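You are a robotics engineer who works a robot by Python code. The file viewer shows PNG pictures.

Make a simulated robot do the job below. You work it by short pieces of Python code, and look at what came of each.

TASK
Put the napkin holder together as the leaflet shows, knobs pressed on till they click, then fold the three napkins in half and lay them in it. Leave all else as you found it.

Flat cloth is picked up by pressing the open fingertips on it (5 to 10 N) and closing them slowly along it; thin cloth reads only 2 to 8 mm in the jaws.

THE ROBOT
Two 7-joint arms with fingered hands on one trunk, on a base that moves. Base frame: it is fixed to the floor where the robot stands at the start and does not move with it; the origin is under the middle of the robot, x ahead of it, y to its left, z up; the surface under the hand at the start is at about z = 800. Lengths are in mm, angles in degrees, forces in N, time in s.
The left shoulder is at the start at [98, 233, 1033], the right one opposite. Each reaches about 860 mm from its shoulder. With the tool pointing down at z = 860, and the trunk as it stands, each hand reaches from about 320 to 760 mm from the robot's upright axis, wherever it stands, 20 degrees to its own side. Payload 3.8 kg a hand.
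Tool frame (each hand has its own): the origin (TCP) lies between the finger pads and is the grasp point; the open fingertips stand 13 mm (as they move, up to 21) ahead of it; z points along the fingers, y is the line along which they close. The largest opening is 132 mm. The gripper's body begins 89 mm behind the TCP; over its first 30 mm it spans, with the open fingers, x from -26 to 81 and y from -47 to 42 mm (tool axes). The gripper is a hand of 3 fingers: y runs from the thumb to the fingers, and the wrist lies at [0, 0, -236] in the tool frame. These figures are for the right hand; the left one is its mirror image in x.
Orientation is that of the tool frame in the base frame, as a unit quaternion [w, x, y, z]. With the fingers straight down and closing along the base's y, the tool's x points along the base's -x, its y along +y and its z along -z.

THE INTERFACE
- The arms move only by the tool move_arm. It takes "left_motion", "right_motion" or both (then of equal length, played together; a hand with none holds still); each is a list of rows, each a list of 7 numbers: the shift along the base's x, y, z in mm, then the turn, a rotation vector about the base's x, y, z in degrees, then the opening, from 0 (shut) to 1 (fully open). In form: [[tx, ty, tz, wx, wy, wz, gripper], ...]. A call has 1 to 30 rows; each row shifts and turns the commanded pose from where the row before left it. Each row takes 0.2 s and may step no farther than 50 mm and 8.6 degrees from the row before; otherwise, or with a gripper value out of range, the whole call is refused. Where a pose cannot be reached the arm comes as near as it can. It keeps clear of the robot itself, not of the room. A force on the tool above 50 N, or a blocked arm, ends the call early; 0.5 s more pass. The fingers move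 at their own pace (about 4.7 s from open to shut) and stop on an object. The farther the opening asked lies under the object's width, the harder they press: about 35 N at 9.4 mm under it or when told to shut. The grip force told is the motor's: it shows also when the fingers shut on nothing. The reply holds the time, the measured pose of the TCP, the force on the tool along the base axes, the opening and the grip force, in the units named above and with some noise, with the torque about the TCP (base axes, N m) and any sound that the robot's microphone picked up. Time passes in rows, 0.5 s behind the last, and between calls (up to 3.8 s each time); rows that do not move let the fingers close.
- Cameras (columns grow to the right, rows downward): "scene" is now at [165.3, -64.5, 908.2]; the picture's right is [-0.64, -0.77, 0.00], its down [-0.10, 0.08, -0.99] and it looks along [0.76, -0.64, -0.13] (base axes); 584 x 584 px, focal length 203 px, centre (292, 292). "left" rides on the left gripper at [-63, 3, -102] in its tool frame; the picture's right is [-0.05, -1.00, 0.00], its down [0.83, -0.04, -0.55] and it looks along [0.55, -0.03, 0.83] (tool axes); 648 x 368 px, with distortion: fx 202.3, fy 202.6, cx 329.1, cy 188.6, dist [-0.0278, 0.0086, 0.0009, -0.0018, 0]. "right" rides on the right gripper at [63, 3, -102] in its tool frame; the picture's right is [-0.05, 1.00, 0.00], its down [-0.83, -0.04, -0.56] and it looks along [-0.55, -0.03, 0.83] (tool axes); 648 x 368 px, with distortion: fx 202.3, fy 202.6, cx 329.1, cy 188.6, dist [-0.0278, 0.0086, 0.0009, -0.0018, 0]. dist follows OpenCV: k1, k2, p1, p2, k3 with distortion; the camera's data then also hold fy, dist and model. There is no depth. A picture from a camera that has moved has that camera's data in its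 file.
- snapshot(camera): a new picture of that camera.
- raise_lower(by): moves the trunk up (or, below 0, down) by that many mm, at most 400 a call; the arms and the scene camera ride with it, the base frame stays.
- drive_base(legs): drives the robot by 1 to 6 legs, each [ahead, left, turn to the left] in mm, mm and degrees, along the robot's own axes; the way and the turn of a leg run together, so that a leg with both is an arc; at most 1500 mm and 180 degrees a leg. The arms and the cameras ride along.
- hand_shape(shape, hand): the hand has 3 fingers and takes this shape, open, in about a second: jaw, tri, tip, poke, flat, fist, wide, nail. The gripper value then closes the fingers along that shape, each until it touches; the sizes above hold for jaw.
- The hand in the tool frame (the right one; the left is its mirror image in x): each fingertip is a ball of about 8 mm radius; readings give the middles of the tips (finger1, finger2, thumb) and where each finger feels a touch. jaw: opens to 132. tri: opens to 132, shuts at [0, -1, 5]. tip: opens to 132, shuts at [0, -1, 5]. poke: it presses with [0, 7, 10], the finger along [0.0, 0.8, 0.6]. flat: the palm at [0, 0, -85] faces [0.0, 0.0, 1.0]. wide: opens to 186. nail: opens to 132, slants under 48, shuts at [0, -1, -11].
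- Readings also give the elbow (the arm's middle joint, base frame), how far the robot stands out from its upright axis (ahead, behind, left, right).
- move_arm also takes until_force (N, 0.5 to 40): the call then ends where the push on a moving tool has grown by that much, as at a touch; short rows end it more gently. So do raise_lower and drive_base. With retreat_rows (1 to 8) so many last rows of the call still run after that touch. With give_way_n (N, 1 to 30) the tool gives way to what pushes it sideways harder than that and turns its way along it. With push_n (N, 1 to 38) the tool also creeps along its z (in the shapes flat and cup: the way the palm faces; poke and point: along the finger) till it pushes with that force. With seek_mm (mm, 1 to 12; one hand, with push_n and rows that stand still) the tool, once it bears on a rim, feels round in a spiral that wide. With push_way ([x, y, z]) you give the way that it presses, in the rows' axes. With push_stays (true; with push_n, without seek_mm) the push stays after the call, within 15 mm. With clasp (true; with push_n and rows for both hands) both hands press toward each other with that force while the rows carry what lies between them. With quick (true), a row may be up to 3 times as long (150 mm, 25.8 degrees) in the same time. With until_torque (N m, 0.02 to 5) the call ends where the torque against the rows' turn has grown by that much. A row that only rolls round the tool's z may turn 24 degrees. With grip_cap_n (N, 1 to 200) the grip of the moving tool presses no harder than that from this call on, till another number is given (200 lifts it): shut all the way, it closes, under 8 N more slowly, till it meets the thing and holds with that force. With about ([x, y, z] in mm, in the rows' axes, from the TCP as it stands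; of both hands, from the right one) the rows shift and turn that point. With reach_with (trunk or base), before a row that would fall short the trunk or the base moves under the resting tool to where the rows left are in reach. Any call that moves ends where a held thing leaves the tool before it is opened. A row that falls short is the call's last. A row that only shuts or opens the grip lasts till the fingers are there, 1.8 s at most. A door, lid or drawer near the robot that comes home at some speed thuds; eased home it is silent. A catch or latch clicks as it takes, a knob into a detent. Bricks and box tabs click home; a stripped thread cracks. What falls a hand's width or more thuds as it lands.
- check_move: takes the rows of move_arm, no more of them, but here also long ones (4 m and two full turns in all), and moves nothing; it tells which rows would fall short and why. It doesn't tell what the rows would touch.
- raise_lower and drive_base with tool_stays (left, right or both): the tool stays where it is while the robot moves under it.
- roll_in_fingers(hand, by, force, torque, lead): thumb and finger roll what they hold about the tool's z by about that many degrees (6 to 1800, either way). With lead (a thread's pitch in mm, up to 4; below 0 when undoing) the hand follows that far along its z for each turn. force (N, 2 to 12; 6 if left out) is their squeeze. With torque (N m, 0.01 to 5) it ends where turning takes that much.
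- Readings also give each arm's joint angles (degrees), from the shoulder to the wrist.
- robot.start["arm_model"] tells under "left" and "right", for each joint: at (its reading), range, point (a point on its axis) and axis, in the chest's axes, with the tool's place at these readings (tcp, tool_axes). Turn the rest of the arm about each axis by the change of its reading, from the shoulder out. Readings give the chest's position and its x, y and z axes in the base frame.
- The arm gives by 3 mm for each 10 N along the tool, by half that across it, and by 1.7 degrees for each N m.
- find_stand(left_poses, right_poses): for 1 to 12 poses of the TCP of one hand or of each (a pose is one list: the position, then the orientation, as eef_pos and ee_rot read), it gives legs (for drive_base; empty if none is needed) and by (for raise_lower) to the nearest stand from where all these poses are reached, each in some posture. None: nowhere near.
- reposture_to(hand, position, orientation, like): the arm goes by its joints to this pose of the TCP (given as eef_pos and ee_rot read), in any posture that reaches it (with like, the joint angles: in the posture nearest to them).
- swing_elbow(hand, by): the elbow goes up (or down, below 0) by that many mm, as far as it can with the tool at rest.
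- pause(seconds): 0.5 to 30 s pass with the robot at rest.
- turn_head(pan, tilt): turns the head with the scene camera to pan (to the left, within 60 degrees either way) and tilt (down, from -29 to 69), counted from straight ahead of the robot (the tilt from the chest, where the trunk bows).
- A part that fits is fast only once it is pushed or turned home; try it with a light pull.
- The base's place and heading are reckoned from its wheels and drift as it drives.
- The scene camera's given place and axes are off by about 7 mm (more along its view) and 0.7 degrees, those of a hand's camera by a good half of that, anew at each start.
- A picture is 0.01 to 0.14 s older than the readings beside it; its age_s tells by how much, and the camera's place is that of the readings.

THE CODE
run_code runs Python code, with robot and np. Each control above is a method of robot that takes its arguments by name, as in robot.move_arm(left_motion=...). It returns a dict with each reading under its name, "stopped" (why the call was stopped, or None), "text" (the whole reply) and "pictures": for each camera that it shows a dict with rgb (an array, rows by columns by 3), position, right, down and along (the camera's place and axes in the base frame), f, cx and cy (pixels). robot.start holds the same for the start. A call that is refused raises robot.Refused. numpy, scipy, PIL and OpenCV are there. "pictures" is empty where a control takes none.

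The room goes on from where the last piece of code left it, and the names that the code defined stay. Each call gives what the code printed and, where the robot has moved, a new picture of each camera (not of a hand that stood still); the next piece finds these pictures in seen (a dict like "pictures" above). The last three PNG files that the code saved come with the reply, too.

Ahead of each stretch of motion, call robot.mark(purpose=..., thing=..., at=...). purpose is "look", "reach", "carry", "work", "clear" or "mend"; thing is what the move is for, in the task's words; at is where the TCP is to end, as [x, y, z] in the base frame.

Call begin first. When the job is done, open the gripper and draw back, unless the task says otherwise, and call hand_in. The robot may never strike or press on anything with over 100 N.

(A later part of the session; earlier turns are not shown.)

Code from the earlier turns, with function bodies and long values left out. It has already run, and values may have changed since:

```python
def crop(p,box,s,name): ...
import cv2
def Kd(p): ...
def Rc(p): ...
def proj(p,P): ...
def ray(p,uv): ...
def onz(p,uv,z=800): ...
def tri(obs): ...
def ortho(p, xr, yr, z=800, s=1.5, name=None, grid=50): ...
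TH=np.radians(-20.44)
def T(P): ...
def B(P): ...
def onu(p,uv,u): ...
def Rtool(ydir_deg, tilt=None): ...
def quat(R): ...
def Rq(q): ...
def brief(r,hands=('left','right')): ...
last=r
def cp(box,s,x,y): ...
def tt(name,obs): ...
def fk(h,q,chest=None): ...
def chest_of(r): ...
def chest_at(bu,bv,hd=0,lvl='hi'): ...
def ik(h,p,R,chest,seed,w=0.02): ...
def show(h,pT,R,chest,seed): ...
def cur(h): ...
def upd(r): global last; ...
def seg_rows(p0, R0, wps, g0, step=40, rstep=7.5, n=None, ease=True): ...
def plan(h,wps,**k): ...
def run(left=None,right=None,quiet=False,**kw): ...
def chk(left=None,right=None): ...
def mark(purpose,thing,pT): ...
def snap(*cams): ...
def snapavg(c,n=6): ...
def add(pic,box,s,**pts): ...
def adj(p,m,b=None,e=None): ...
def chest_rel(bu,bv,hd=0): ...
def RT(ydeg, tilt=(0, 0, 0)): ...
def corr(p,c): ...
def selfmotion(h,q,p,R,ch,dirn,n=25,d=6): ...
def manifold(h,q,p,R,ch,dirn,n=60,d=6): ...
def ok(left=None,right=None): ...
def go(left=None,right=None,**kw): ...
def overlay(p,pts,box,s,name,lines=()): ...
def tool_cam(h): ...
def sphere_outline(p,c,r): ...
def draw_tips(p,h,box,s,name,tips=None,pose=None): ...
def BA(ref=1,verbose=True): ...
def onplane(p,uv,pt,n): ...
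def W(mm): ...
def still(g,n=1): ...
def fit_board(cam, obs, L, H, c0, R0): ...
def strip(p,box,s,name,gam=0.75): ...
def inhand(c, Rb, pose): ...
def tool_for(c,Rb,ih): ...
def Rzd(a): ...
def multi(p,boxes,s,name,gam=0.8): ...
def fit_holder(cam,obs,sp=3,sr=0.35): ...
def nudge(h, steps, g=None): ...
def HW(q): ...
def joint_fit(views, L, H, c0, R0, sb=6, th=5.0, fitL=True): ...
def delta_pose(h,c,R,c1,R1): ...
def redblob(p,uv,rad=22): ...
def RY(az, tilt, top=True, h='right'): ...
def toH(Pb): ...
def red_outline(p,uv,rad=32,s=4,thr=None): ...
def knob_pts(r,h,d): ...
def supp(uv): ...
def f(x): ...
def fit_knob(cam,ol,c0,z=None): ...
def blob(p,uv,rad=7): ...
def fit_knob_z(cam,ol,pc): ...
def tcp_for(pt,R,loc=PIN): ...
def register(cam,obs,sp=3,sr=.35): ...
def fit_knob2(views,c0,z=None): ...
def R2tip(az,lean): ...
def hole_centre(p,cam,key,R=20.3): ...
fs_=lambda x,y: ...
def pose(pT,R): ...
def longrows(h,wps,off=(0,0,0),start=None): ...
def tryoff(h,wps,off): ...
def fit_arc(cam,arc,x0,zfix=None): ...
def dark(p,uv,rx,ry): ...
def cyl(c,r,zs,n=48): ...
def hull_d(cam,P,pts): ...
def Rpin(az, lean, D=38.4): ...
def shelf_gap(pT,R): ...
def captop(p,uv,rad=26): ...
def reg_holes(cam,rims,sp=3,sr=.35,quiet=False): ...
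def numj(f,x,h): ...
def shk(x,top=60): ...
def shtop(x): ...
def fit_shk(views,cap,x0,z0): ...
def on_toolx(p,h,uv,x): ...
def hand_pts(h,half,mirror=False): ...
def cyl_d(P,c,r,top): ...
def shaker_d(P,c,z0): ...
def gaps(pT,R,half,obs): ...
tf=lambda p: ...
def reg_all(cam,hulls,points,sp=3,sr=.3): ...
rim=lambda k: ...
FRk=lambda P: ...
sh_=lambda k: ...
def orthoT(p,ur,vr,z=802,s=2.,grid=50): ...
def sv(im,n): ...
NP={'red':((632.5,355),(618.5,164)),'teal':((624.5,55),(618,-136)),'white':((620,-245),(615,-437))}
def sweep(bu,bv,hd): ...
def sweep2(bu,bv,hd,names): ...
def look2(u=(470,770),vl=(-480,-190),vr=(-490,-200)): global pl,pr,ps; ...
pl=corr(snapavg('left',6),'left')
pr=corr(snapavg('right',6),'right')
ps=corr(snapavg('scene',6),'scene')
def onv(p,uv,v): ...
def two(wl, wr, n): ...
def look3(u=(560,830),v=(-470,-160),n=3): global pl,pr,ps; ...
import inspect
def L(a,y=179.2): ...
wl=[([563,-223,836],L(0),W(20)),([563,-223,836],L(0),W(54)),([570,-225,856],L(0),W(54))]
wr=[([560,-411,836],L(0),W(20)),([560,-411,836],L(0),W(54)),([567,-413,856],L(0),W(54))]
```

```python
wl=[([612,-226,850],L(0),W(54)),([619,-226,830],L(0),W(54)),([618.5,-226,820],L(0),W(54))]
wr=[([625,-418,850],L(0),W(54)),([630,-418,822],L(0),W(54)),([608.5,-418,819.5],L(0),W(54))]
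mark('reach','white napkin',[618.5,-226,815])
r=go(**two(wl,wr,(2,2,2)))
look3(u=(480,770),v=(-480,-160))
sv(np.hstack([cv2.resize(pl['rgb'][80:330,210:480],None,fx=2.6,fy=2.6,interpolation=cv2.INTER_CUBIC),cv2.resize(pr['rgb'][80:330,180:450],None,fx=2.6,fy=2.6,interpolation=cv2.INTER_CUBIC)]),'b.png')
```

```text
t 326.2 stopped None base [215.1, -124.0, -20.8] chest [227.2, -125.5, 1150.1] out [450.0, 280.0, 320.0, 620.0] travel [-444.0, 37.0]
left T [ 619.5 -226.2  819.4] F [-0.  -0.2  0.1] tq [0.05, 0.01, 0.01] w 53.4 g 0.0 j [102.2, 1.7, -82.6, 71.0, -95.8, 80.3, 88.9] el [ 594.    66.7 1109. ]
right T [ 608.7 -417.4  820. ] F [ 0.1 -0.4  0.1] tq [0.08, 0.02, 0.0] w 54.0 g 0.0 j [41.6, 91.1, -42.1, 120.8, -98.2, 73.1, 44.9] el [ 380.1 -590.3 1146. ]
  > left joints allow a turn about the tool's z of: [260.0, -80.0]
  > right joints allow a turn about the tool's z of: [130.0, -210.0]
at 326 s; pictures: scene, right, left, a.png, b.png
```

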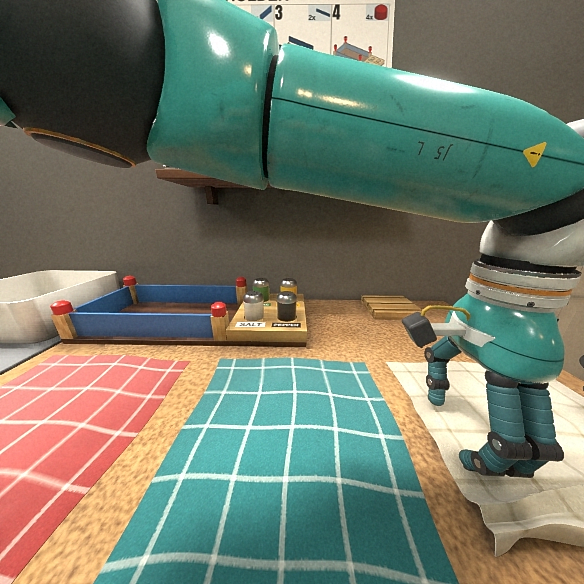

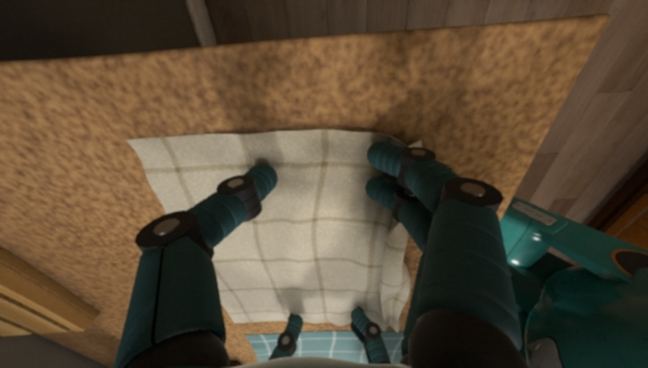

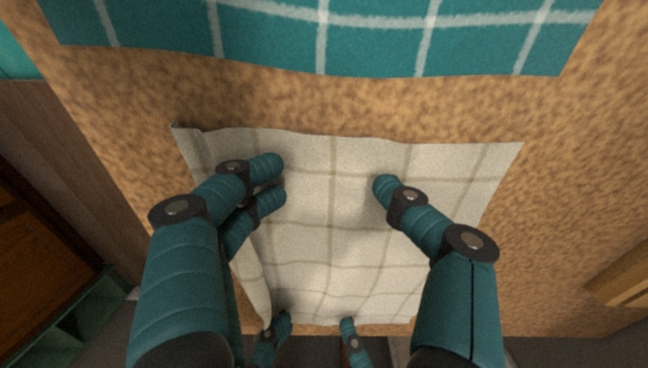

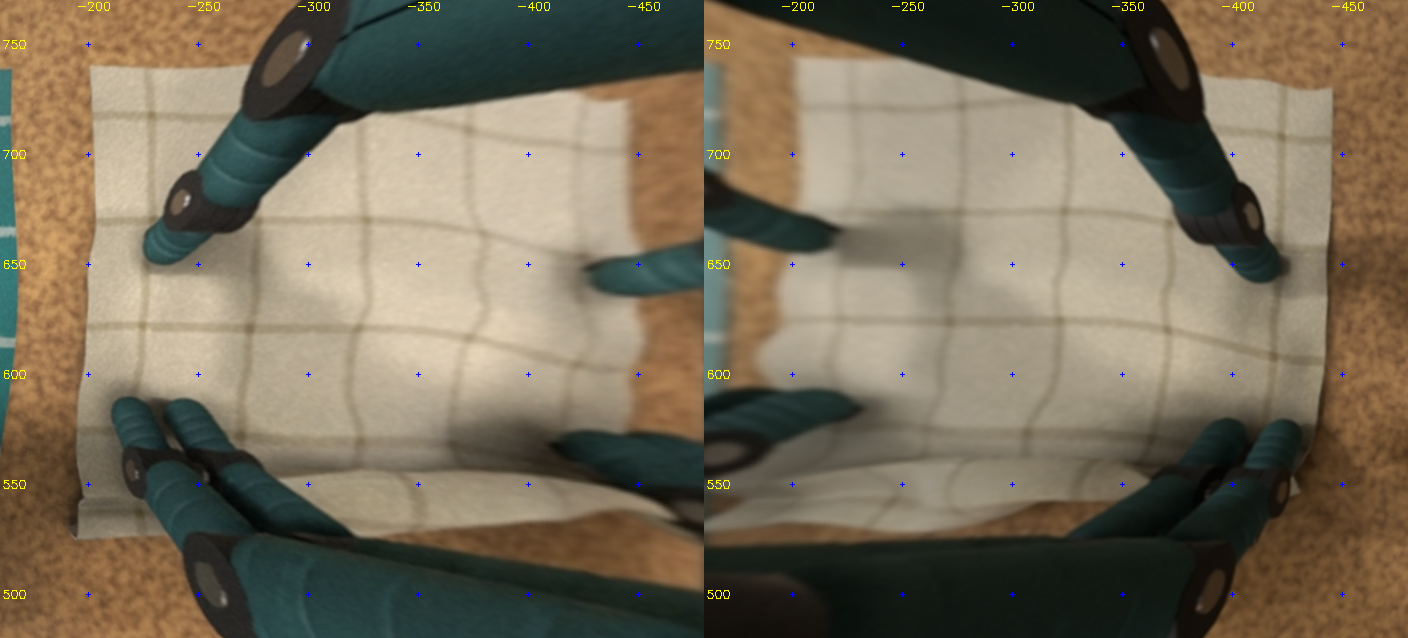

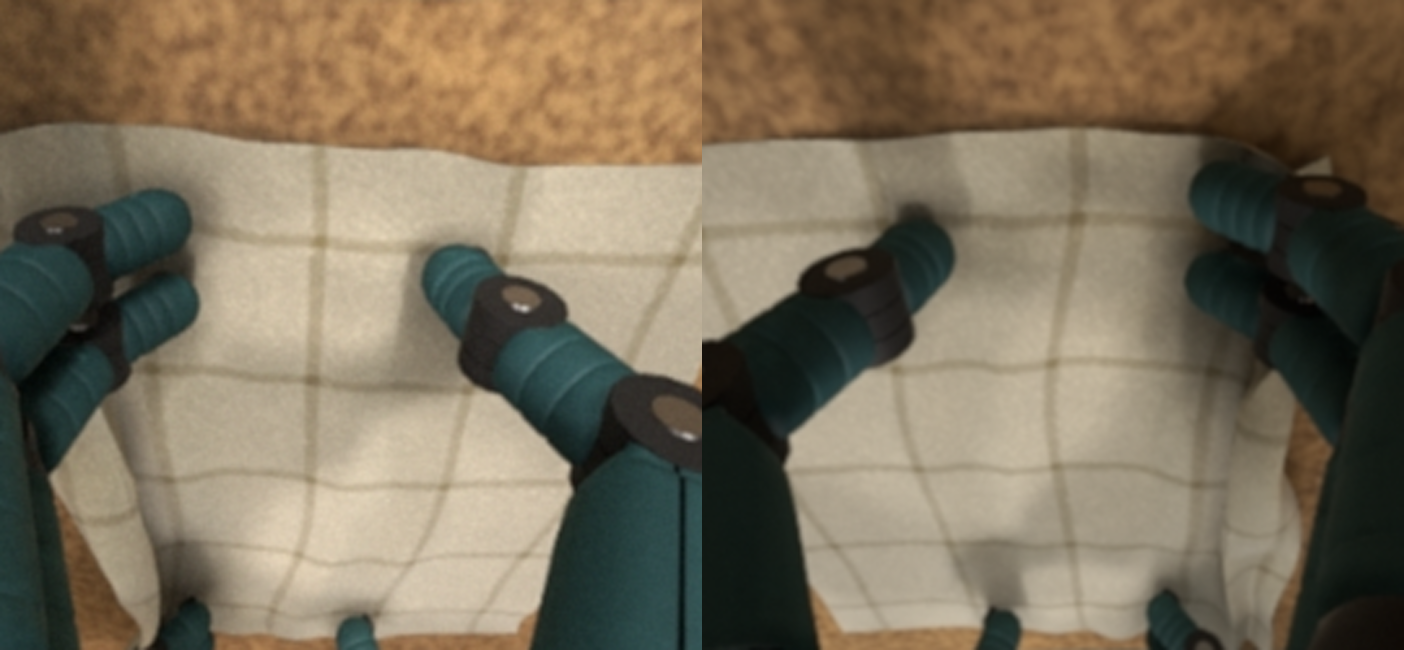

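```python
mark('work','white napkin',[619,-226,814])
ws=[54,54,54,50,46,42,38,34,30,26,22,18,14,10,5,0,0]
rows=[[0,0,0,0,0,0,W(w)] for w in ws]
r=run(left=rows,right=[list(x) for x in rows],push_n=8,grip_cap_n=14)
print(last['left_fingertips'],last['right_fingertips'])
def close2(name='b.png'):
    sv(np.hstack([cv2.resize(pl['rgb'][80:330,210:480],None,fx=2.6,fy=2.6,interpolation=cv2.INTER_CUBIC),cv2.resize(pr['rgb'][80:330,180:450],None,fx=2.6,fy=2.6,interpolation=cv2.INTER_CUBIC)]),name)
look3(u=(480,770),v=(-480,-160)); close2()
```

```text
t 332.6 stopped None base [215.1, -124.0, -20.8] chest [226.2, -124.5, 1150.1] out [430.0, 280.0, 320.0, 620.0] travel [-444.0, 37.0]
left T [ 616.7 -226.1  812.3] F [-2.5  1.   8.9] tq [0.2, 0.14, 0.04] w 8.6 g 14.0 j [101.6, 1.2, -83.1, 70.3, -96.1, 79.8, 88.7] el [ 592.4   64.9 1105. ]
right T [ 607.4 -417.4  814.2] F [-2.3 -0.7  7.3] tq [0.08, 0.16, -0.01] w 7.8 g 14.5 j [41.3, 90.2, -42.5, 120.3, -99.1, 73.1, 45.0] el [ 382.  -589.6 1141. ]
  > left_mean force: [-1.74, 1.13, 7.09]
  > right_mean force: [-2.27, 0.2, 7.13]
  > left joints allow a turn about the tool's z of: [260.0, -80.0]
  > right joints allow a turn about the tool's z of: [130.0, -210.0]
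[[-12.0, 9.0, 2.6], [12.4, 7.5, 3.6], [0.1, -5.6, 1.1]] [[12.1, 13.2, 3.5], [-11.8, 6.2, 2.5], [-0.6, -5.3, 1.3]]
at 333 s; pictures: scene, right, left, a.png, b.png
```

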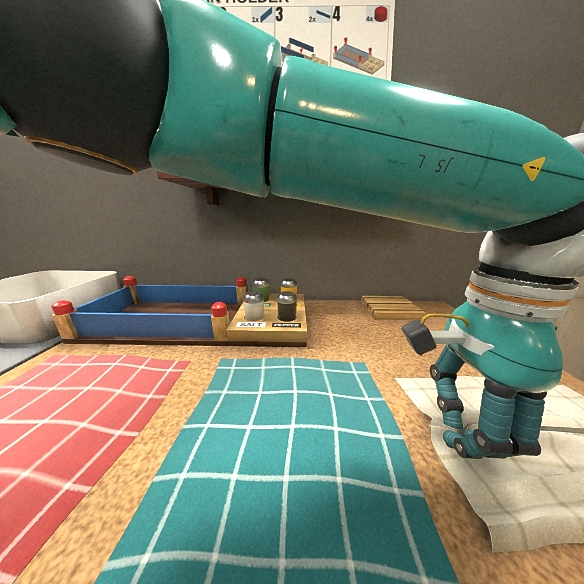

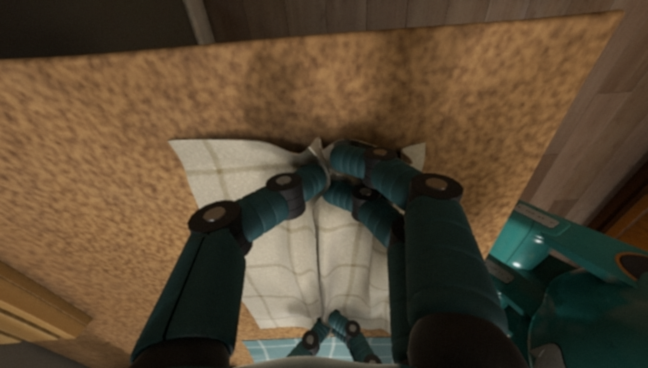

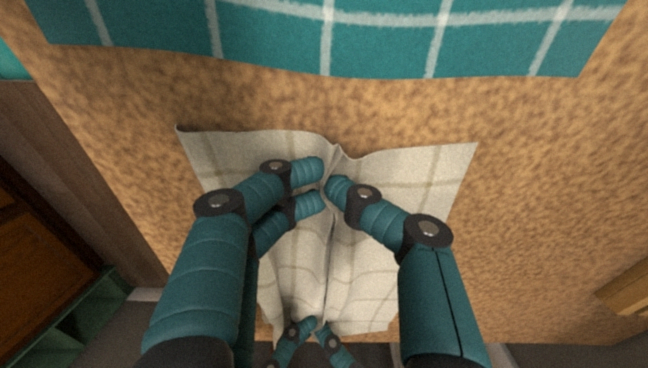

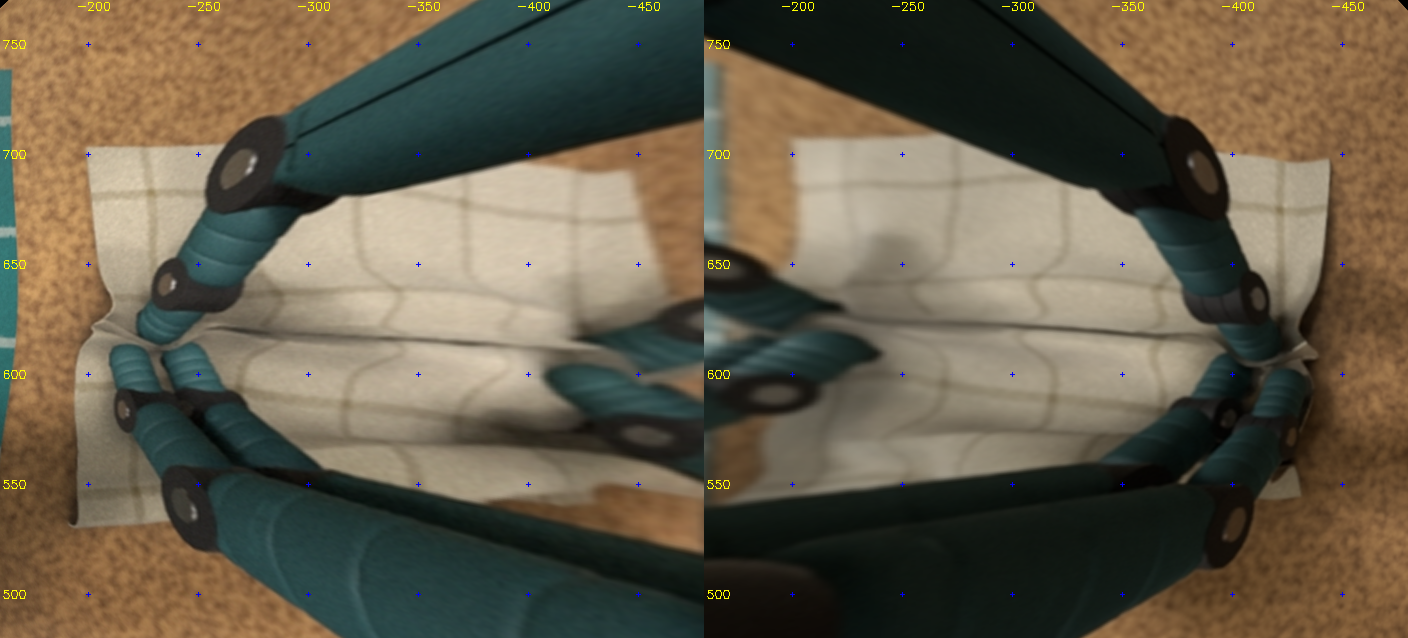

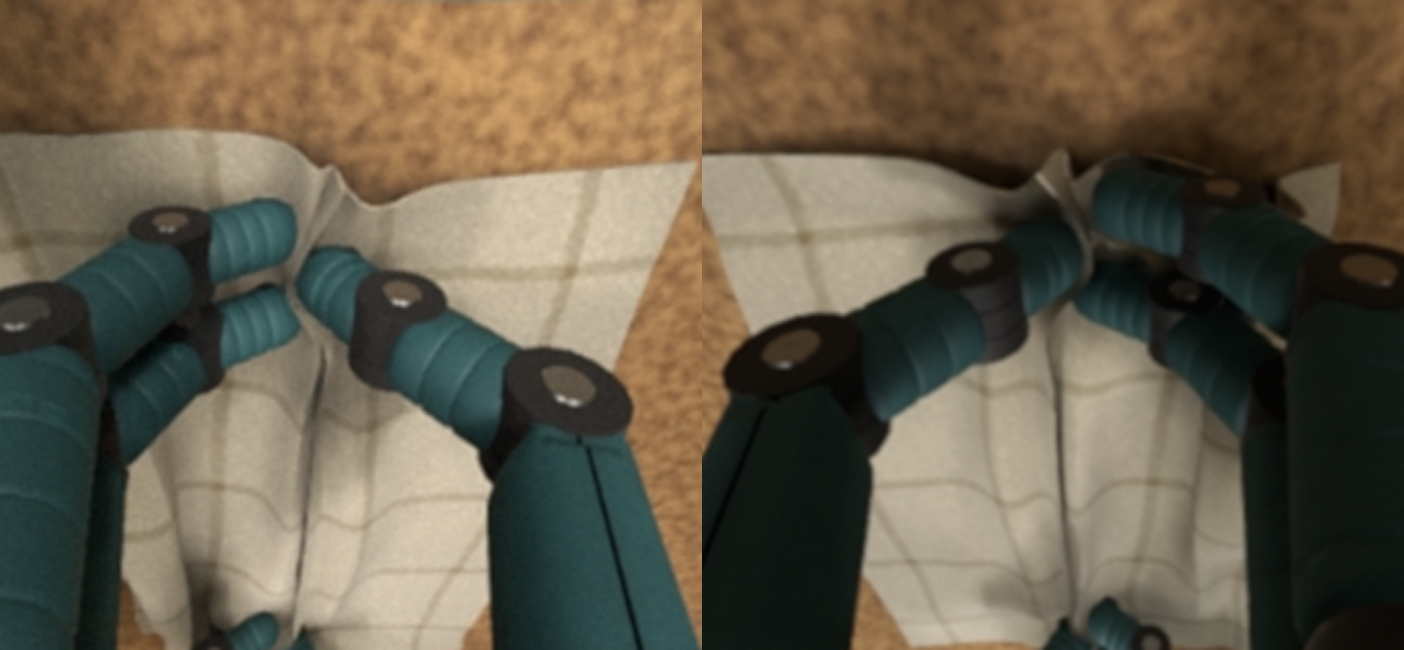

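```python
wl=[([616,-226,835],L(0),0),([614,-226,935],L(0),0)]
wr=[([608,-418,835],L(0),0),([612,-418,935],L(0),0)]
mark('work','white napkin',[614,-226,935])
r=go(**two(wl,wr,(2,4)))
look3(u=(480,770),v=(-480,-160),n=2); close2()
strip(ps,(380,250,584,520),4,'a.png',gam=1.0)
```

```text
t 334.3 stopped None base [215.1, -124.0, -20.8] chest [227.2, -125.7, 1149.9] out [430.0, 280.0, 320.0, 620.0] travel [-444.0, 37.0]
left T [ 615.9 -225.9  931.9] F [ 0.2 -1.5 -0.4] tq [-0.01, 0.07, -0.01] w 4.6 g 13.5 j [111.8, 6.1, -74.2, 75.7, -88.2, 89.1, 91.5] el [ 601.4   72.6 1172. ]
right T [ 613.3 -417.4  931.6] F [ 0.2  1.6 -0.3] tq [0.05, 0.02, 0.0] w 5.7 g 13.9 j [49.1, 99.8, -33.5, 122.6, -82.5, 82.4, 41.9] el [ 368.5 -588.2 1201.9]
  > left joints allow a turn about the tool's z of: [260.0, -80.0]
  > right joints allow a turn about the tool's z of: [130.0, -210.0]
at 335 s; pictures: scene, right, left, b.png, a.png
```

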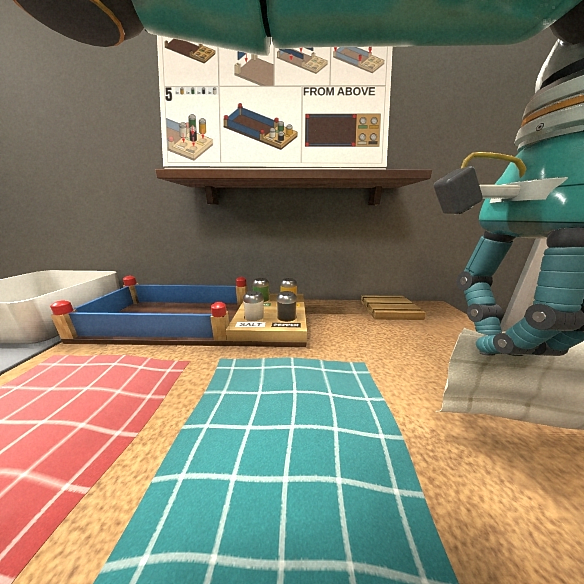

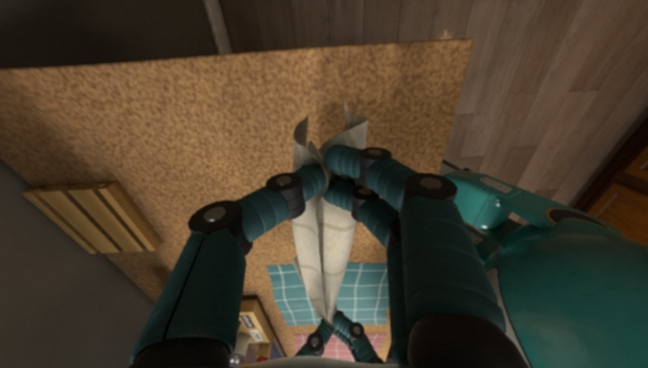

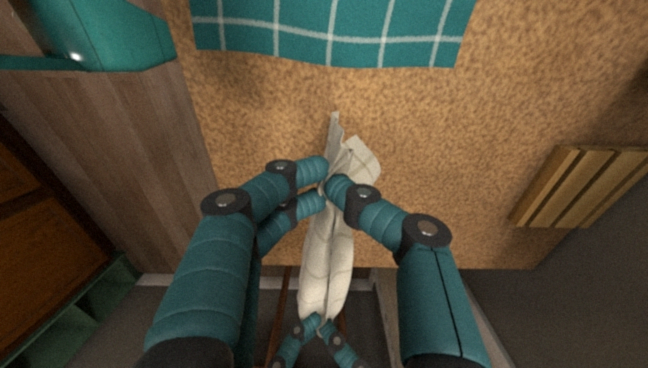

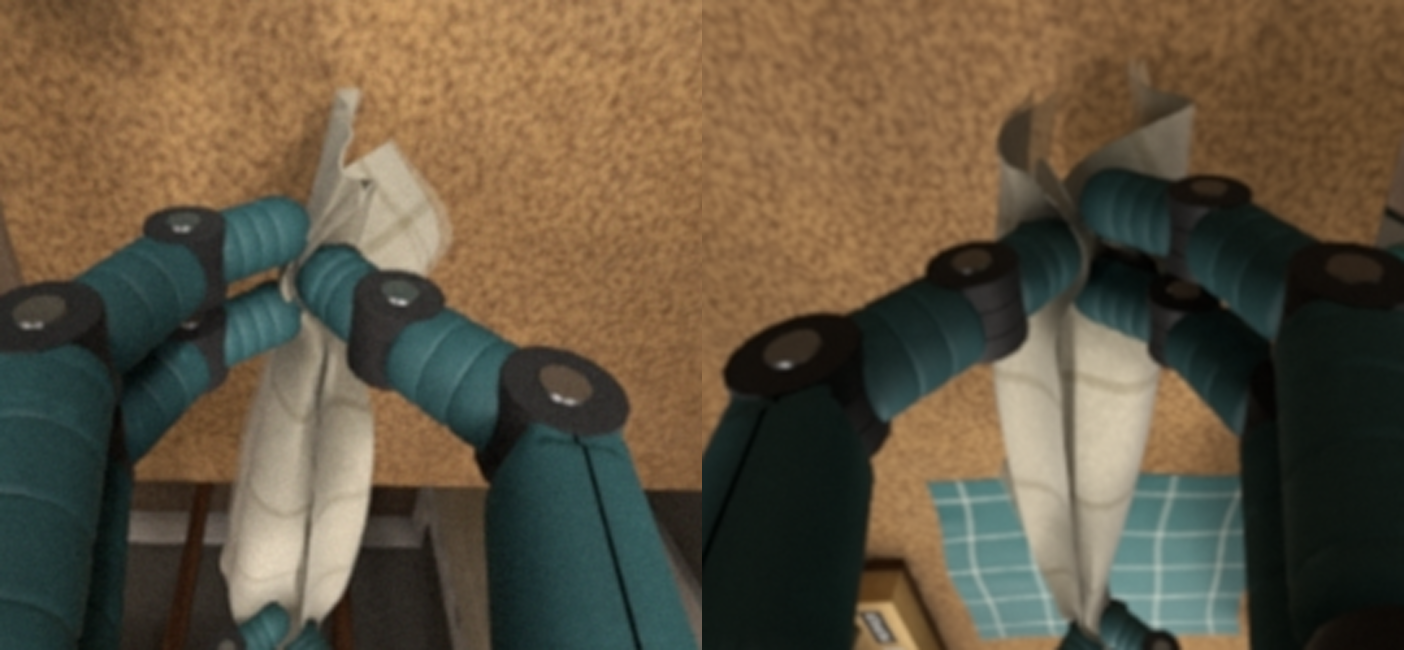

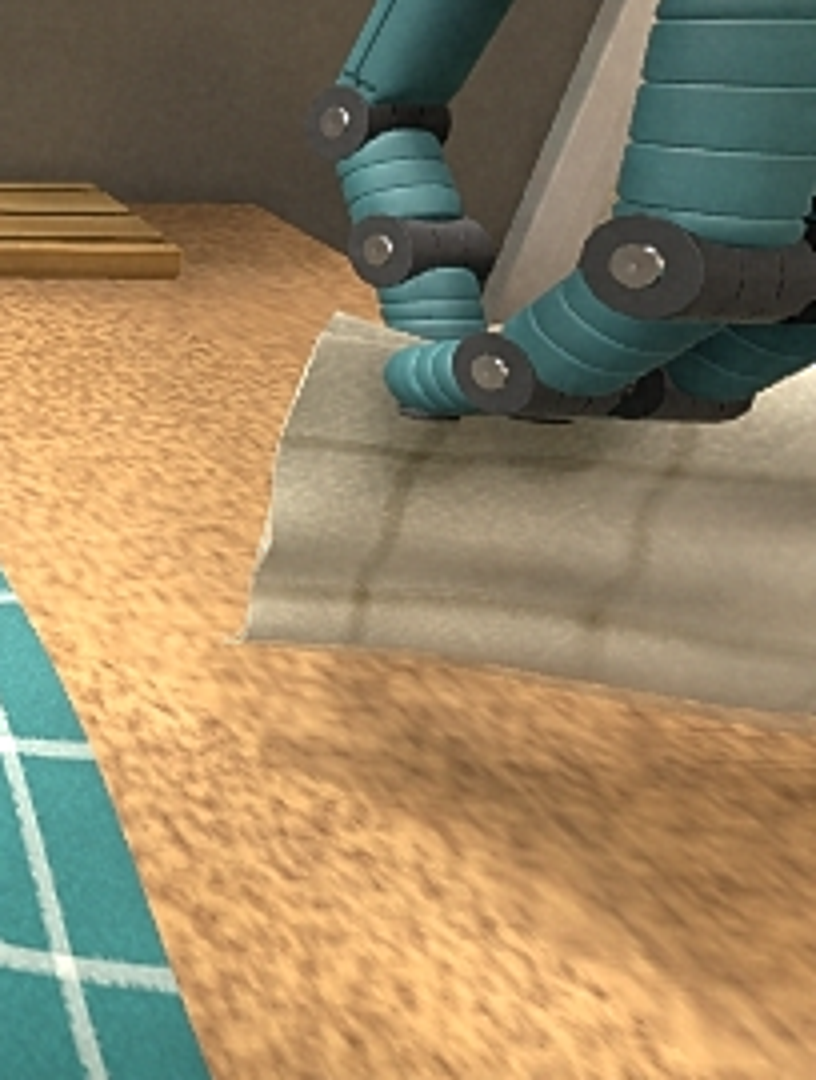

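```python
for i in range(4): robot.snapshot(camera='scene')
look3(u=(480,770),v=(-480,-160),n=3); close2()
strip(ps,(400,290,584,450),6,'a.png',gam=1.0)
sv(np.hstack([cv2.resize(pl['rgb'][90:220,280:410],None,fx=5.5,fy=5.5,interpolation=cv2.INTER_CUBIC),(255*(cv2.resize(pr['rgb'][90:220,270:400],None,fx=5.5,fy=5.5,interpolation=cv2.INTER_CUBIC)/255)**.7).astype(np.uint8)]),'c.png')
```

```text
at 336 s; pictures: b.png, a.png, c.png
```

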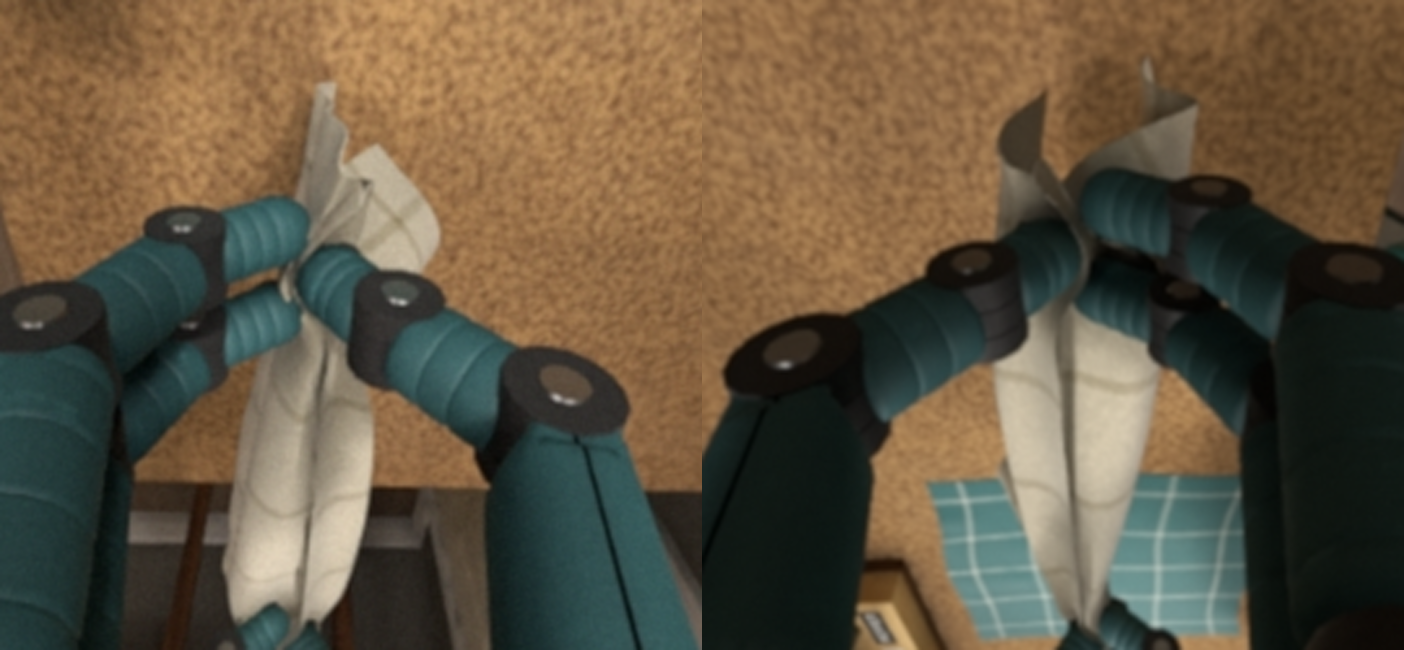

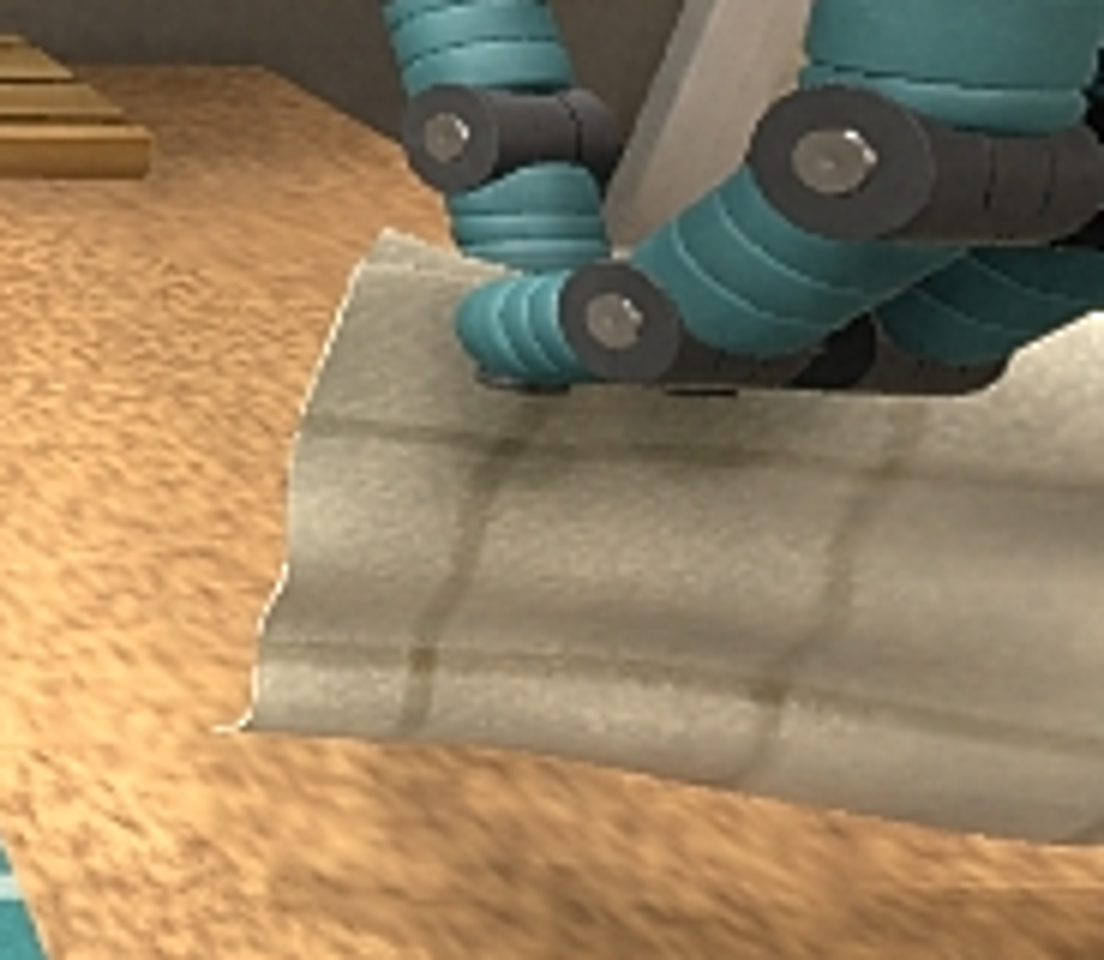

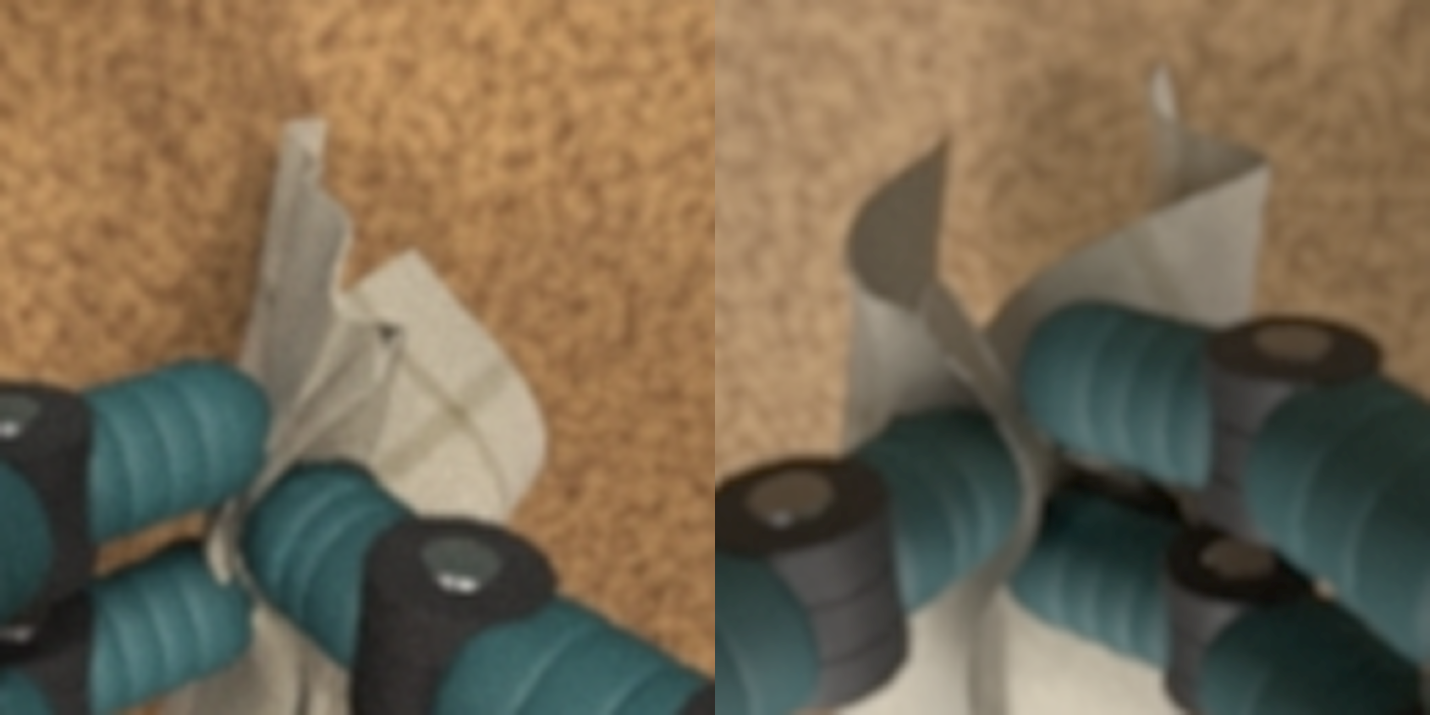

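```python
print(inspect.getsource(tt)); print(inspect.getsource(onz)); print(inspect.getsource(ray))
print(tt([(ps,(435.8,411.3)),(pl,(338.2,112.2))]) if True else '')
```

```text
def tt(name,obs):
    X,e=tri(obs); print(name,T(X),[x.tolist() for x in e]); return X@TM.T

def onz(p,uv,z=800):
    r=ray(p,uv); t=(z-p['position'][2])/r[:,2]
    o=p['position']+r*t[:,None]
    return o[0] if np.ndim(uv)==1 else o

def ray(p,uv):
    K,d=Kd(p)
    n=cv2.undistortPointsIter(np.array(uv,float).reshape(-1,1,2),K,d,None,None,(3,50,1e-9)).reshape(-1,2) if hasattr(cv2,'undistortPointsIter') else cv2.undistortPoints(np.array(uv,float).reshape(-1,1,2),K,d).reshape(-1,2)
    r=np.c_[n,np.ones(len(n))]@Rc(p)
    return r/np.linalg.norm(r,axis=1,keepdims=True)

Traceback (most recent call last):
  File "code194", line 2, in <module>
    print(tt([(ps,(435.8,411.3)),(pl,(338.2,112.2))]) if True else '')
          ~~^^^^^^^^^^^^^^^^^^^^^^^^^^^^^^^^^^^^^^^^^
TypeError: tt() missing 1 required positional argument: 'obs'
at 336 s; pictures: none, as the robot has not moved
```

```python
for nm,p,px in [('Lnear',pl,(338.2,112.2)),('Lfar',pl,(354.9,135.5)),('Lfar2',pl,(379,168)),('Rfar',pr,(270+(947-715)/5.5,90+138/5.5)),('Rnear',pr,(270+(1160-715)/5.5,90+65/5.5)),('Rkink',pr,(270+(1268-715)/5.5,90+160/5.5))]:
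    print(nm,[T(onz(p,px,z)).round(0).tolist() for z in (825,835,845,860)])
```

```text
Lnear [[625.0, -206.0, 825.0], [625.0, -204.0, 835.0], [624.0, -201.0, 845.0], [624.0, -198.0, 860.0]]
Lfar [[644.0, -229.0, 825.0], [642.0, -226.0, 835.0], [641.0, -222.0, 845.0], [639.0, -217.0, 860.0]]
Lfar2 [[675.0, -267.0, 825.0], [672.0, -262.0, 835.0], [669.0, -256.0, 845.0], [665.0, -248.0, 860.0]]
Rfar [[625.0, -430.0, 825.0], [624.0, -432.0, 835.0], [623.0, -435.0, 845.0], [622.0, -438.0, 860.0]]
Rnear [[586.0, -440.0, 825.0], [587.0, -442.0, 835.0], [588.0, -444.0, 845.0], [589.0, -447.0, 860.0]]
Rkink [[566.0, -422.0, 825.0], [568.0, -425.0, 835.0], [570.0, -428.0, 845.0], [573.0, -432.0, 860.0]]
at 336 s; pictures: none, as the robot has not moved
```

```python
pL,RL=cur('left')
def tool(X): return (RL.T@(B(X)-pL)).round(0)
# outer finger joints: scene crop (400,290) x6 ; left cam crop (210,80) x2.6
for nm,s,l in [('tip',(490,322),(283,225)),('DIP',(617,320),(175,220)),('PIP',(830,158),(45,308)),('thDIP',(445,135),(400,292)),]:
    X=tt(nm,[(ps,(400+s[0]/6,290+s[1]/6)),(pl,(210+l[0]/2.6,80+l[1]/2.6))]); print('   tool',tool(X))
print(robot.start['arm_model']['right'])
```

```text
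tip [ 611.3 -211.8  926.5] [[2.3, -0.1], [1.4, -2.2]]
   tool [-14.   5.   5.]
DIP [ 590.7 -204.4  941. ] [[1.2, -0.1], [0.7, -1.2]]
   tool [-21.  26.  -9.]
PIP [ 578.  -204.1  970.8] [[0.5, -0.2], [0.4, -0.6]]
   tool [-21.  38. -39.]
thDIP [ 634.9 -217.2  945.8] [[0.6, -0.1], [0.5, -0.7]]
   tool [ -9. -19. -14.]
{'at': [22.76, 108.35, 41.82, 105.03, -64.34, 114.97, 124.67], 'range': [[-66.0, 170.0], [-23.0, 147.0], [-147.0, 147.0], [2.0, 144.0], [-164.0, 164.0], [-115.0, 115.0], [-172.0, 172.0]], 'point': [[20.0, -173.9, 0.0], [27.9, -242.4, 1.5], [27.1, -334.3, 31.8], [38.1, -540.3, 127.9], [80.8, -516.1, 214.7], [165.1, -411.6, 366.1], [193.8, -411.7, 319.2]], 'axis': [[0.0, -0.9553, 0.2955], [-0.9221, -0.1143, -0.3696], [-0.0078, -0.9496, 0.3133], [-0.9031, 0.1412, 0.4055], [0.4166, 0.5165, 0.7481], [-0.4847, 0.8224, -0.2978], [0.5214, -0.0017, -0.8533]], 'slides': [False, False, False, False, False, False, False], 'tcp': [288.4, -412.0, 164.4], 'tool_axes': [[-0.8533, -0.0001, -0.5214], [0.0008, 1.0, -0.0015], [0.5214, -0.0017, -0.8533]]}
at 336 s; pictures: none, as the robot has not moved
```

```python
def sweep3(bu,bv,hd=-20.8):
    ch=chest_rel(bu,bv,hd); print('=== stand',bu,bv,hd)
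    for h,q,i in (('left',np.array([88,60,-72,100,-95,80,60.]),0),('right',np.array([85,45,-62,100,-100,90,60.]),1)):
        vv=(337,145.5)[i]
        L_=[('pre',[700,vv,935],L(0)),('mid',[850,vv,895],L(16)),('lay',[927,vv,836],L(21)),('up',[924,vv,872],L(28))]
        for nm in NP:
            if nm!='white': L_+=[(nm,[*NP[nm][i],814],L(0)),(nm+'up',[*NP[nm][i],935],L(0))]
        for n2,pT,R in L_:
            q2,e=ik(h,B(pT),R,ch,q); _,_,pts=fk(h,q2,ch); print(h[0],n2.ljust(8),'err %.1f'%e,np.round(q2),'el',np.round(T(pts[3])),'shelf',shelf_gap(pT,R) if i else '')
print(NP.keys())
sweep3(260,150); sweep3(260,200)
```

```text
dict_keys(['red', 'teal', 'white'])
=== stand 260 150 -20.8
l pre      err 0.0 [ 86. 102. -71. 133. -82.  78.  71.] el [ 585.  606. 1232.] shelf 
l mid      err 0.0 [  81.   92.  -72.  114. -102.   68.   66.] el [ 626.  580. 1195.] shelf 
l lay      err 0.0 [  76.   81.  -74.   97. -110.   60.   61.] el [ 656.  551. 1152.] shelf 
l up       err 0.0 [  77.   86.  -72.  106. -117.   60.   69.] el [ 642.  567. 1169.] shelf 
l red      err 0.0 [  69.   99.  -81.  143. -109.   62.   85.] el [ 589.  612. 1197.] shelf 
l redup    err 0.3 [ 26. 116. -12. 144. -77.  69.  74.] el [ 535.  618. 1274.] shelf 
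l teal     err 0.0 [  86.   40.  -76.  114. -106.   86.  111.] el [ 713.  339. 1077.] shelf 
l tealup   err 0.0 [101.  45. -72. 118. -87.  90. 113.] el [ 723.  338. 1172.] shelf 
r pre      err 0.0 [104.  10. -65.  77. -97.  98.  68.] el [ 554. -113. 1134.] shelf 147.0
r mid      err 0.0 [ 107.   -3.  -69.   41. -110.   78.   47.] el [ 551.  -40. 1130.] shelf 52.0
r lay      err 27.5 [107. -15. -82.  11. -98.  56.  32.] el [ 530.   25. 1104.] shelf 17.3
r up       err 6.2 [ 109.  -16.  -76.   11. -106.   57.   35.] el [ 530.   31. 1118.] shelf 34.2
r red      err 0.0 [  90.    8.  -74.   92. -110.   93.   81.] el [ 535. -123. 1047.] shelf 230.3
r redup    err 0.0 [102.  11. -65.  95. -96.  99.  84.] el [ 552. -124. 1126.] shelf 228.5
r teal     err 0.0 [  77.   54.  -66.  110. -105.   87.   53.] el [ 409. -349. 1075.] shelf 230.8
r tealup   err 0.0 [ 87.  58. -58. 113. -91.  98.  55.] el [ 417. -354. 1133.] shelf 229.0
=== stand 260 200 -20.8
l pre      err 0.0 [ 88.  92. -69. 132. -83.  81.  80.] el [ 628.  624. 1212.] shelf 
l mid      err 0.0 [  83.   84.  -71.  113. -104.   74.   72.] el [ 654.  601. 1179.] shelf 
l lay      err 0.0 [  79.   75.  -73.   96. -112.   64.   66.] el [ 675.  572. 1140.] shelf 
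l up       err 0.0 [  79.   79.  -72.  105. -119.   66.   73.] el [ 665.  588. 1154.] shelf 
l red      err 0.0 [  70.   88.  -77.  142. -109.   70.   93.] el [ 628.  633. 1161.] shelf 
l redup    err 0.3 [ 46.  83. -17. 144. -85. 100.  90.] el [ 610.  648. 1117.] shelf 
l teal     err 0.0 [  89.   32.  -76.  104. -104.   86.  110.] el [ 708.  341. 1078.] shelf 
l tealup   err 0.0 [103.  37. -72. 108. -88.  90. 112.] el [ 717.  339. 1169.] shelf 
r pre      err 0.0 [102.  17. -64.  83. -97.  98.  66.] el [ 547. -108. 1131.] shelf 147.0
r mid      err 0.0 [ 104.    6.  -69.   52. -110.   79.   48.] el [ 554.  -44. 1125.] shelf 52.0
r lay      err 16.1 [105. -11. -79.  11. -99.  58.  28.] el [ 538.   53. 1104.] shelf 17.3
r up       err 0.1 [ 105.   -3.  -72.   29. -115.   62.   40.] el [ 549.   10. 1113.] shelf 34.2
r red      err 0.0 [  87.   16.  -73.   98. -109.   93.   79.] el [ 525. -120. 1046.] shelf 230.3
r redup    err 0.0 [100.  19. -65. 102. -95. 100.  82.] el [ 543. -122. 1124.] shelf 228.5
r teal     err 0.0 [  75.   60.  -65.  108. -103.   85.   45.] el [ 383. -318. 1085.] shelf 230.8
r tealup   err 0.0 [ 85.  64. -56. 111. -91.  96.  46.] el [ 387. -323. 1138.] shelf 229.0
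at 336 s; pictures: none, as the robot has not moved
```

```python
print(np.degrees(TH)); sweep3(255,150,0); sweep3(255,190,0)
```

```text
-20.44
=== stand 255 150 0
l pre      err 0.0 [ 94.  67. -69. 113. -86.  89.  66.] el [ 558.  600. 1177.] shelf 
l mid      err 0.0 [  92.   57.  -73.   91. -104.   76.   55.] el [ 587.  561. 1148.] shelf 
l lay      err 0.0 [  90.   47.  -76.   71. -109.   64.   46.] el [ 608.  515. 1113.] shelf 
l up       err 0.0 [  90.   52.  -75.   82. -116.   64.   55.] el [ 598.  541. 1127.] shelf 
l red      err 0.0 [  79.   69.  -76.  125. -104.   77.   74.] el [ 531.  627. 1122.] shelf 
l redup    err 0.0 [ 92.  76. -68. 129. -85.  86.  73.] el [ 523.  633. 1188.] shelf 
l teal     err 0.0 [  94.   17.  -79.   94. -103.   85.   94.] el [ 626.  352. 1081.] shelf 
l tealup   err 0.0 [107.  22. -73.  97. -89.  91.  96.] el [ 636.  354. 1167.] shelf 
r pre      err 0.0 [ 95.  35. -62.  99. -95. 100.  84.] el [ 630. -142. 1125.] shelf 147.0
r mid      err 0.0 [  95.   29.  -67.   76. -113.   86.   67.] el [ 633. -111. 1114.] shelf 52.0
r lay      err 0.0 [  95.   20.  -71.   51. -117.   71.   55.] el [ 630.  -61. 1092.] shelf 17.3
r up       err 0.0 [  95.   25.  -70.   65. -124.   73.   64.] el [ 632.  -91. 1101.] shelf 34.2
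r red      err 0.0 [  81.   29.  -69.  109. -110.   95.   95.] el [ 610. -135. 1036.] shelf 230.3
r redup    err 0.0 [ 95.  33. -63. 113. -93. 100. 100.] el [ 632. -130. 1121.] shelf 228.5
r teal     err 0.0 [  65.   83.  -64.  128. -103.   75.   63.] el [ 458. -374. 1134.] shelf 230.8
r tealup   err 0.0 [ 77.  91. -56. 131. -84.  85.  61.] el [ 444. -378. 1194.] shelf 229.0
=== stand 255 190 0
l pre      err 0.0 [ 96.  61. -70. 112. -87.  89.  71.] el [ 580.  611. 1173.] shelf 
l mid      err 0.0 [  94.   52.  -73.   90. -105.   77.   59.] el [ 603.  574. 1146.] shelf 
l lay      err 0.0 [  92.   42.  -77.   69. -110.   66.   50.] el [ 618.  528. 1112.] shelf 
l up       err 0.0 [  92.   47.  -76.   80. -117.   65.   58.] el [ 610.  554. 1125.] shelf 
l red      err 0.0 [  81.   62.  -76.  124. -104.   80.   79.] el [ 556.  638. 1110.] shelf 
l redup    err 0.0 [ 94.  68. -69. 128. -86.  88.  79.] el [ 554.  644. 1181.] shelf 
l teal     err 0.0 [  96.   10.  -79.   85. -102.   85.   93.] el [ 620.  352. 1083.] shelf 
l tealup   err 0.0 [109.  15. -73.  89. -89.  91.  95.] el [ 629.  354. 1167.] shelf 
r pre      err 0.0 [ 93.  41. -61. 103. -94.  99.  82.] el [ 621. -139. 1125.] shelf 147.0
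r mid      err 0.0 [  93.   35.  -65.   81. -113.   86.   66.] el [ 628. -108. 1112.] shelf 52.0
r lay      err 0.0 [  92.   26.  -70.   58. -118.   72.   55.] el [ 630.  -61. 1089.] shelf 17.3
r up       err 0.0 [  92.   32.  -69.   71. -125.   73.   63.] el [ 629.  -88. 1098.] shelf 34.2
r red      err 0.0 [  79.   36.  -68.  115. -110.   94.   94.] el [ 602. -134. 1038.] shelf 230.3
r redup    err 0.0 [ 93.  40. -62. 118. -92. 100.  98.] el [ 624. -131. 1122.] shelf 228.5
r teal     err 0.0 [  64.   89.  -66.  126. -100.   70.   56.] el [ 434. -346. 1158.] shelf 230.8
r tealup   err 0.0 [ 77.  98. -59. 129. -82.  81.  53.] el [ 411. -347. 1214.] shelf 229.0
at 336 s; pictures: none, as the robot has not moved
```

```python
mark('carry','white napkin',[625,-35,932])
r=upd(robot.drive_base(legs=[[9,191,0]])); brief(r)
pL=T(cur('left')[0]); pR=T(cur('right')[0])
wl=[([650,200,936],L(0),0),([690,315,936],L(3),0),([725,337,934],L(6),0)]
wr=[([p[0]-2.5,p[1]-190.5,p[2]],R,g) for p,R,g in wl]
m=two(wl,wr,(6,4,2)); chk(**m)
```

```text
t 338.8 stopped None base [295.6, 55.0, -21.1] chest [303.5, 48.7, 1150.0] out [430.0, 280.0, 310.0, 620.0] travel [-445.0, 36.0]
left T [626.2 -37.2 930.9] F [-0.3 -2.4  0.1] tq [0.07, -0.02, 0.0] w 4.6 g 13.9 j [111.7, 6.0, -74.3, 75.7, -88.2, 89.0, 91.4] el [ 613.3  261.4 1172.1]
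right T [ 622.1 -229.3  930.8] F [ 0.1  1.5 -0.4] tq [0.08, -0.03, 0.0] w 5.7 g 13.5 j [49.0, 99.7, -33.6, 122.6, -82.5, 82.4, 41.9] el [ 377.8 -398.1 1201.9]
every row is in reach
left fingertips at the last pose, as now bent (base frame): [[795.0, 78.0, 930.0], [786.0, 55.0, 930.0], [803.0, 61.0, 933.0]]
right fingertips at the last pose, as now bent (base frame): [[715.0, -122.0, 929.0], [727.0, -101.0, 930.0], [735.0, -117.0, 933.0]]
at 339 s; pictures: scene, right, left
```

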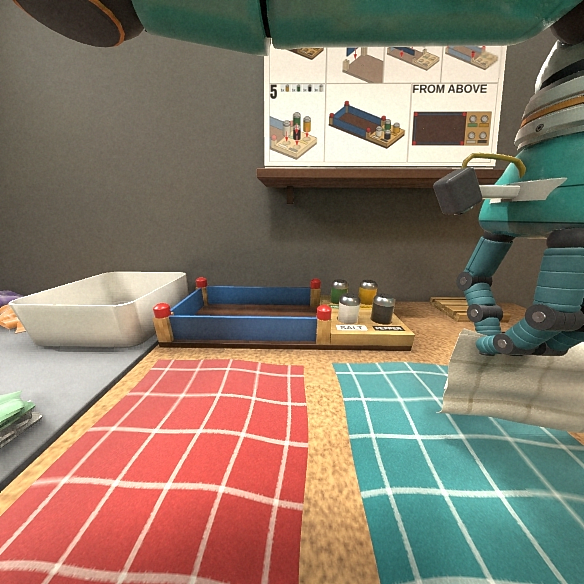

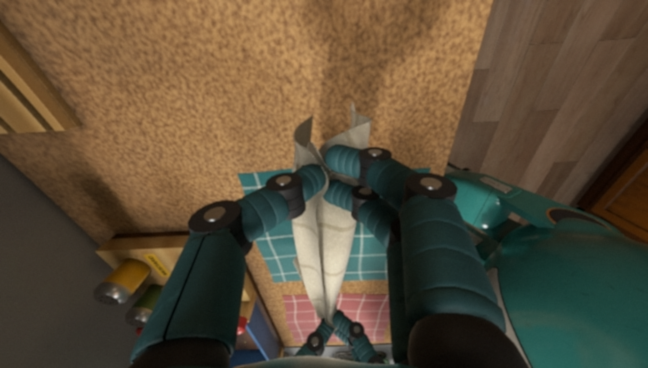

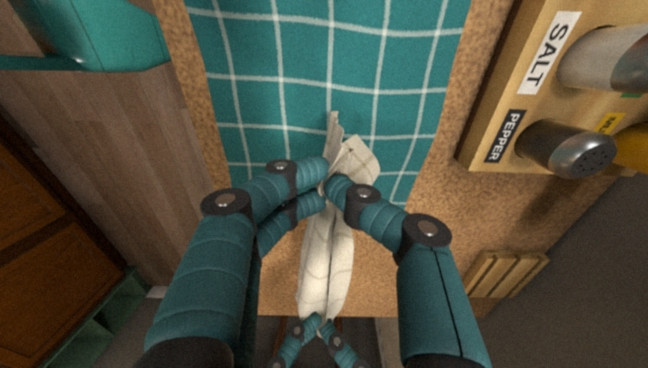

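```python
ps=corr(snapavg('scene',4),'scene'); pl=corr(snapavg('left',3),'left')
KN={'FR':(797.6,94.5),'FL':(801,389.5),'BR':(963,92.5),'BL':(966.6,387.5)}
def ovl(p,box,s,pts,name):
    im=cv2.resize(p['rgb'][box[1]:box[3],box[0]:box[2]],None,fx=s,fy=s,interpolation=cv2.INTER_CUBIC)
    for X in pts:
        uv=proj(p,B(np.array(X,float))); x,y=(np.ravel(uv)[0]-box[0]+.5)*s-.5,(np.ravel(uv)[1]-box[1]+.5)*s-.5
        cv2.drawMarker(im,(int(round(x)),int(round(y))),(0,255,0),0,9,1)
    sv(im,name)
pts=[(*k,881) for k in KN.values()]+[(839,41,888),(839,-28,888),(935,40,888),(935,-30,888)]
ovl(ps,(140,260,430,400),5,pts,'a.png')
ovl(pl,(420,0,648,230),4,pts,'b.png')
```

```text
at 339 s; pictures: a.png, b.png
```

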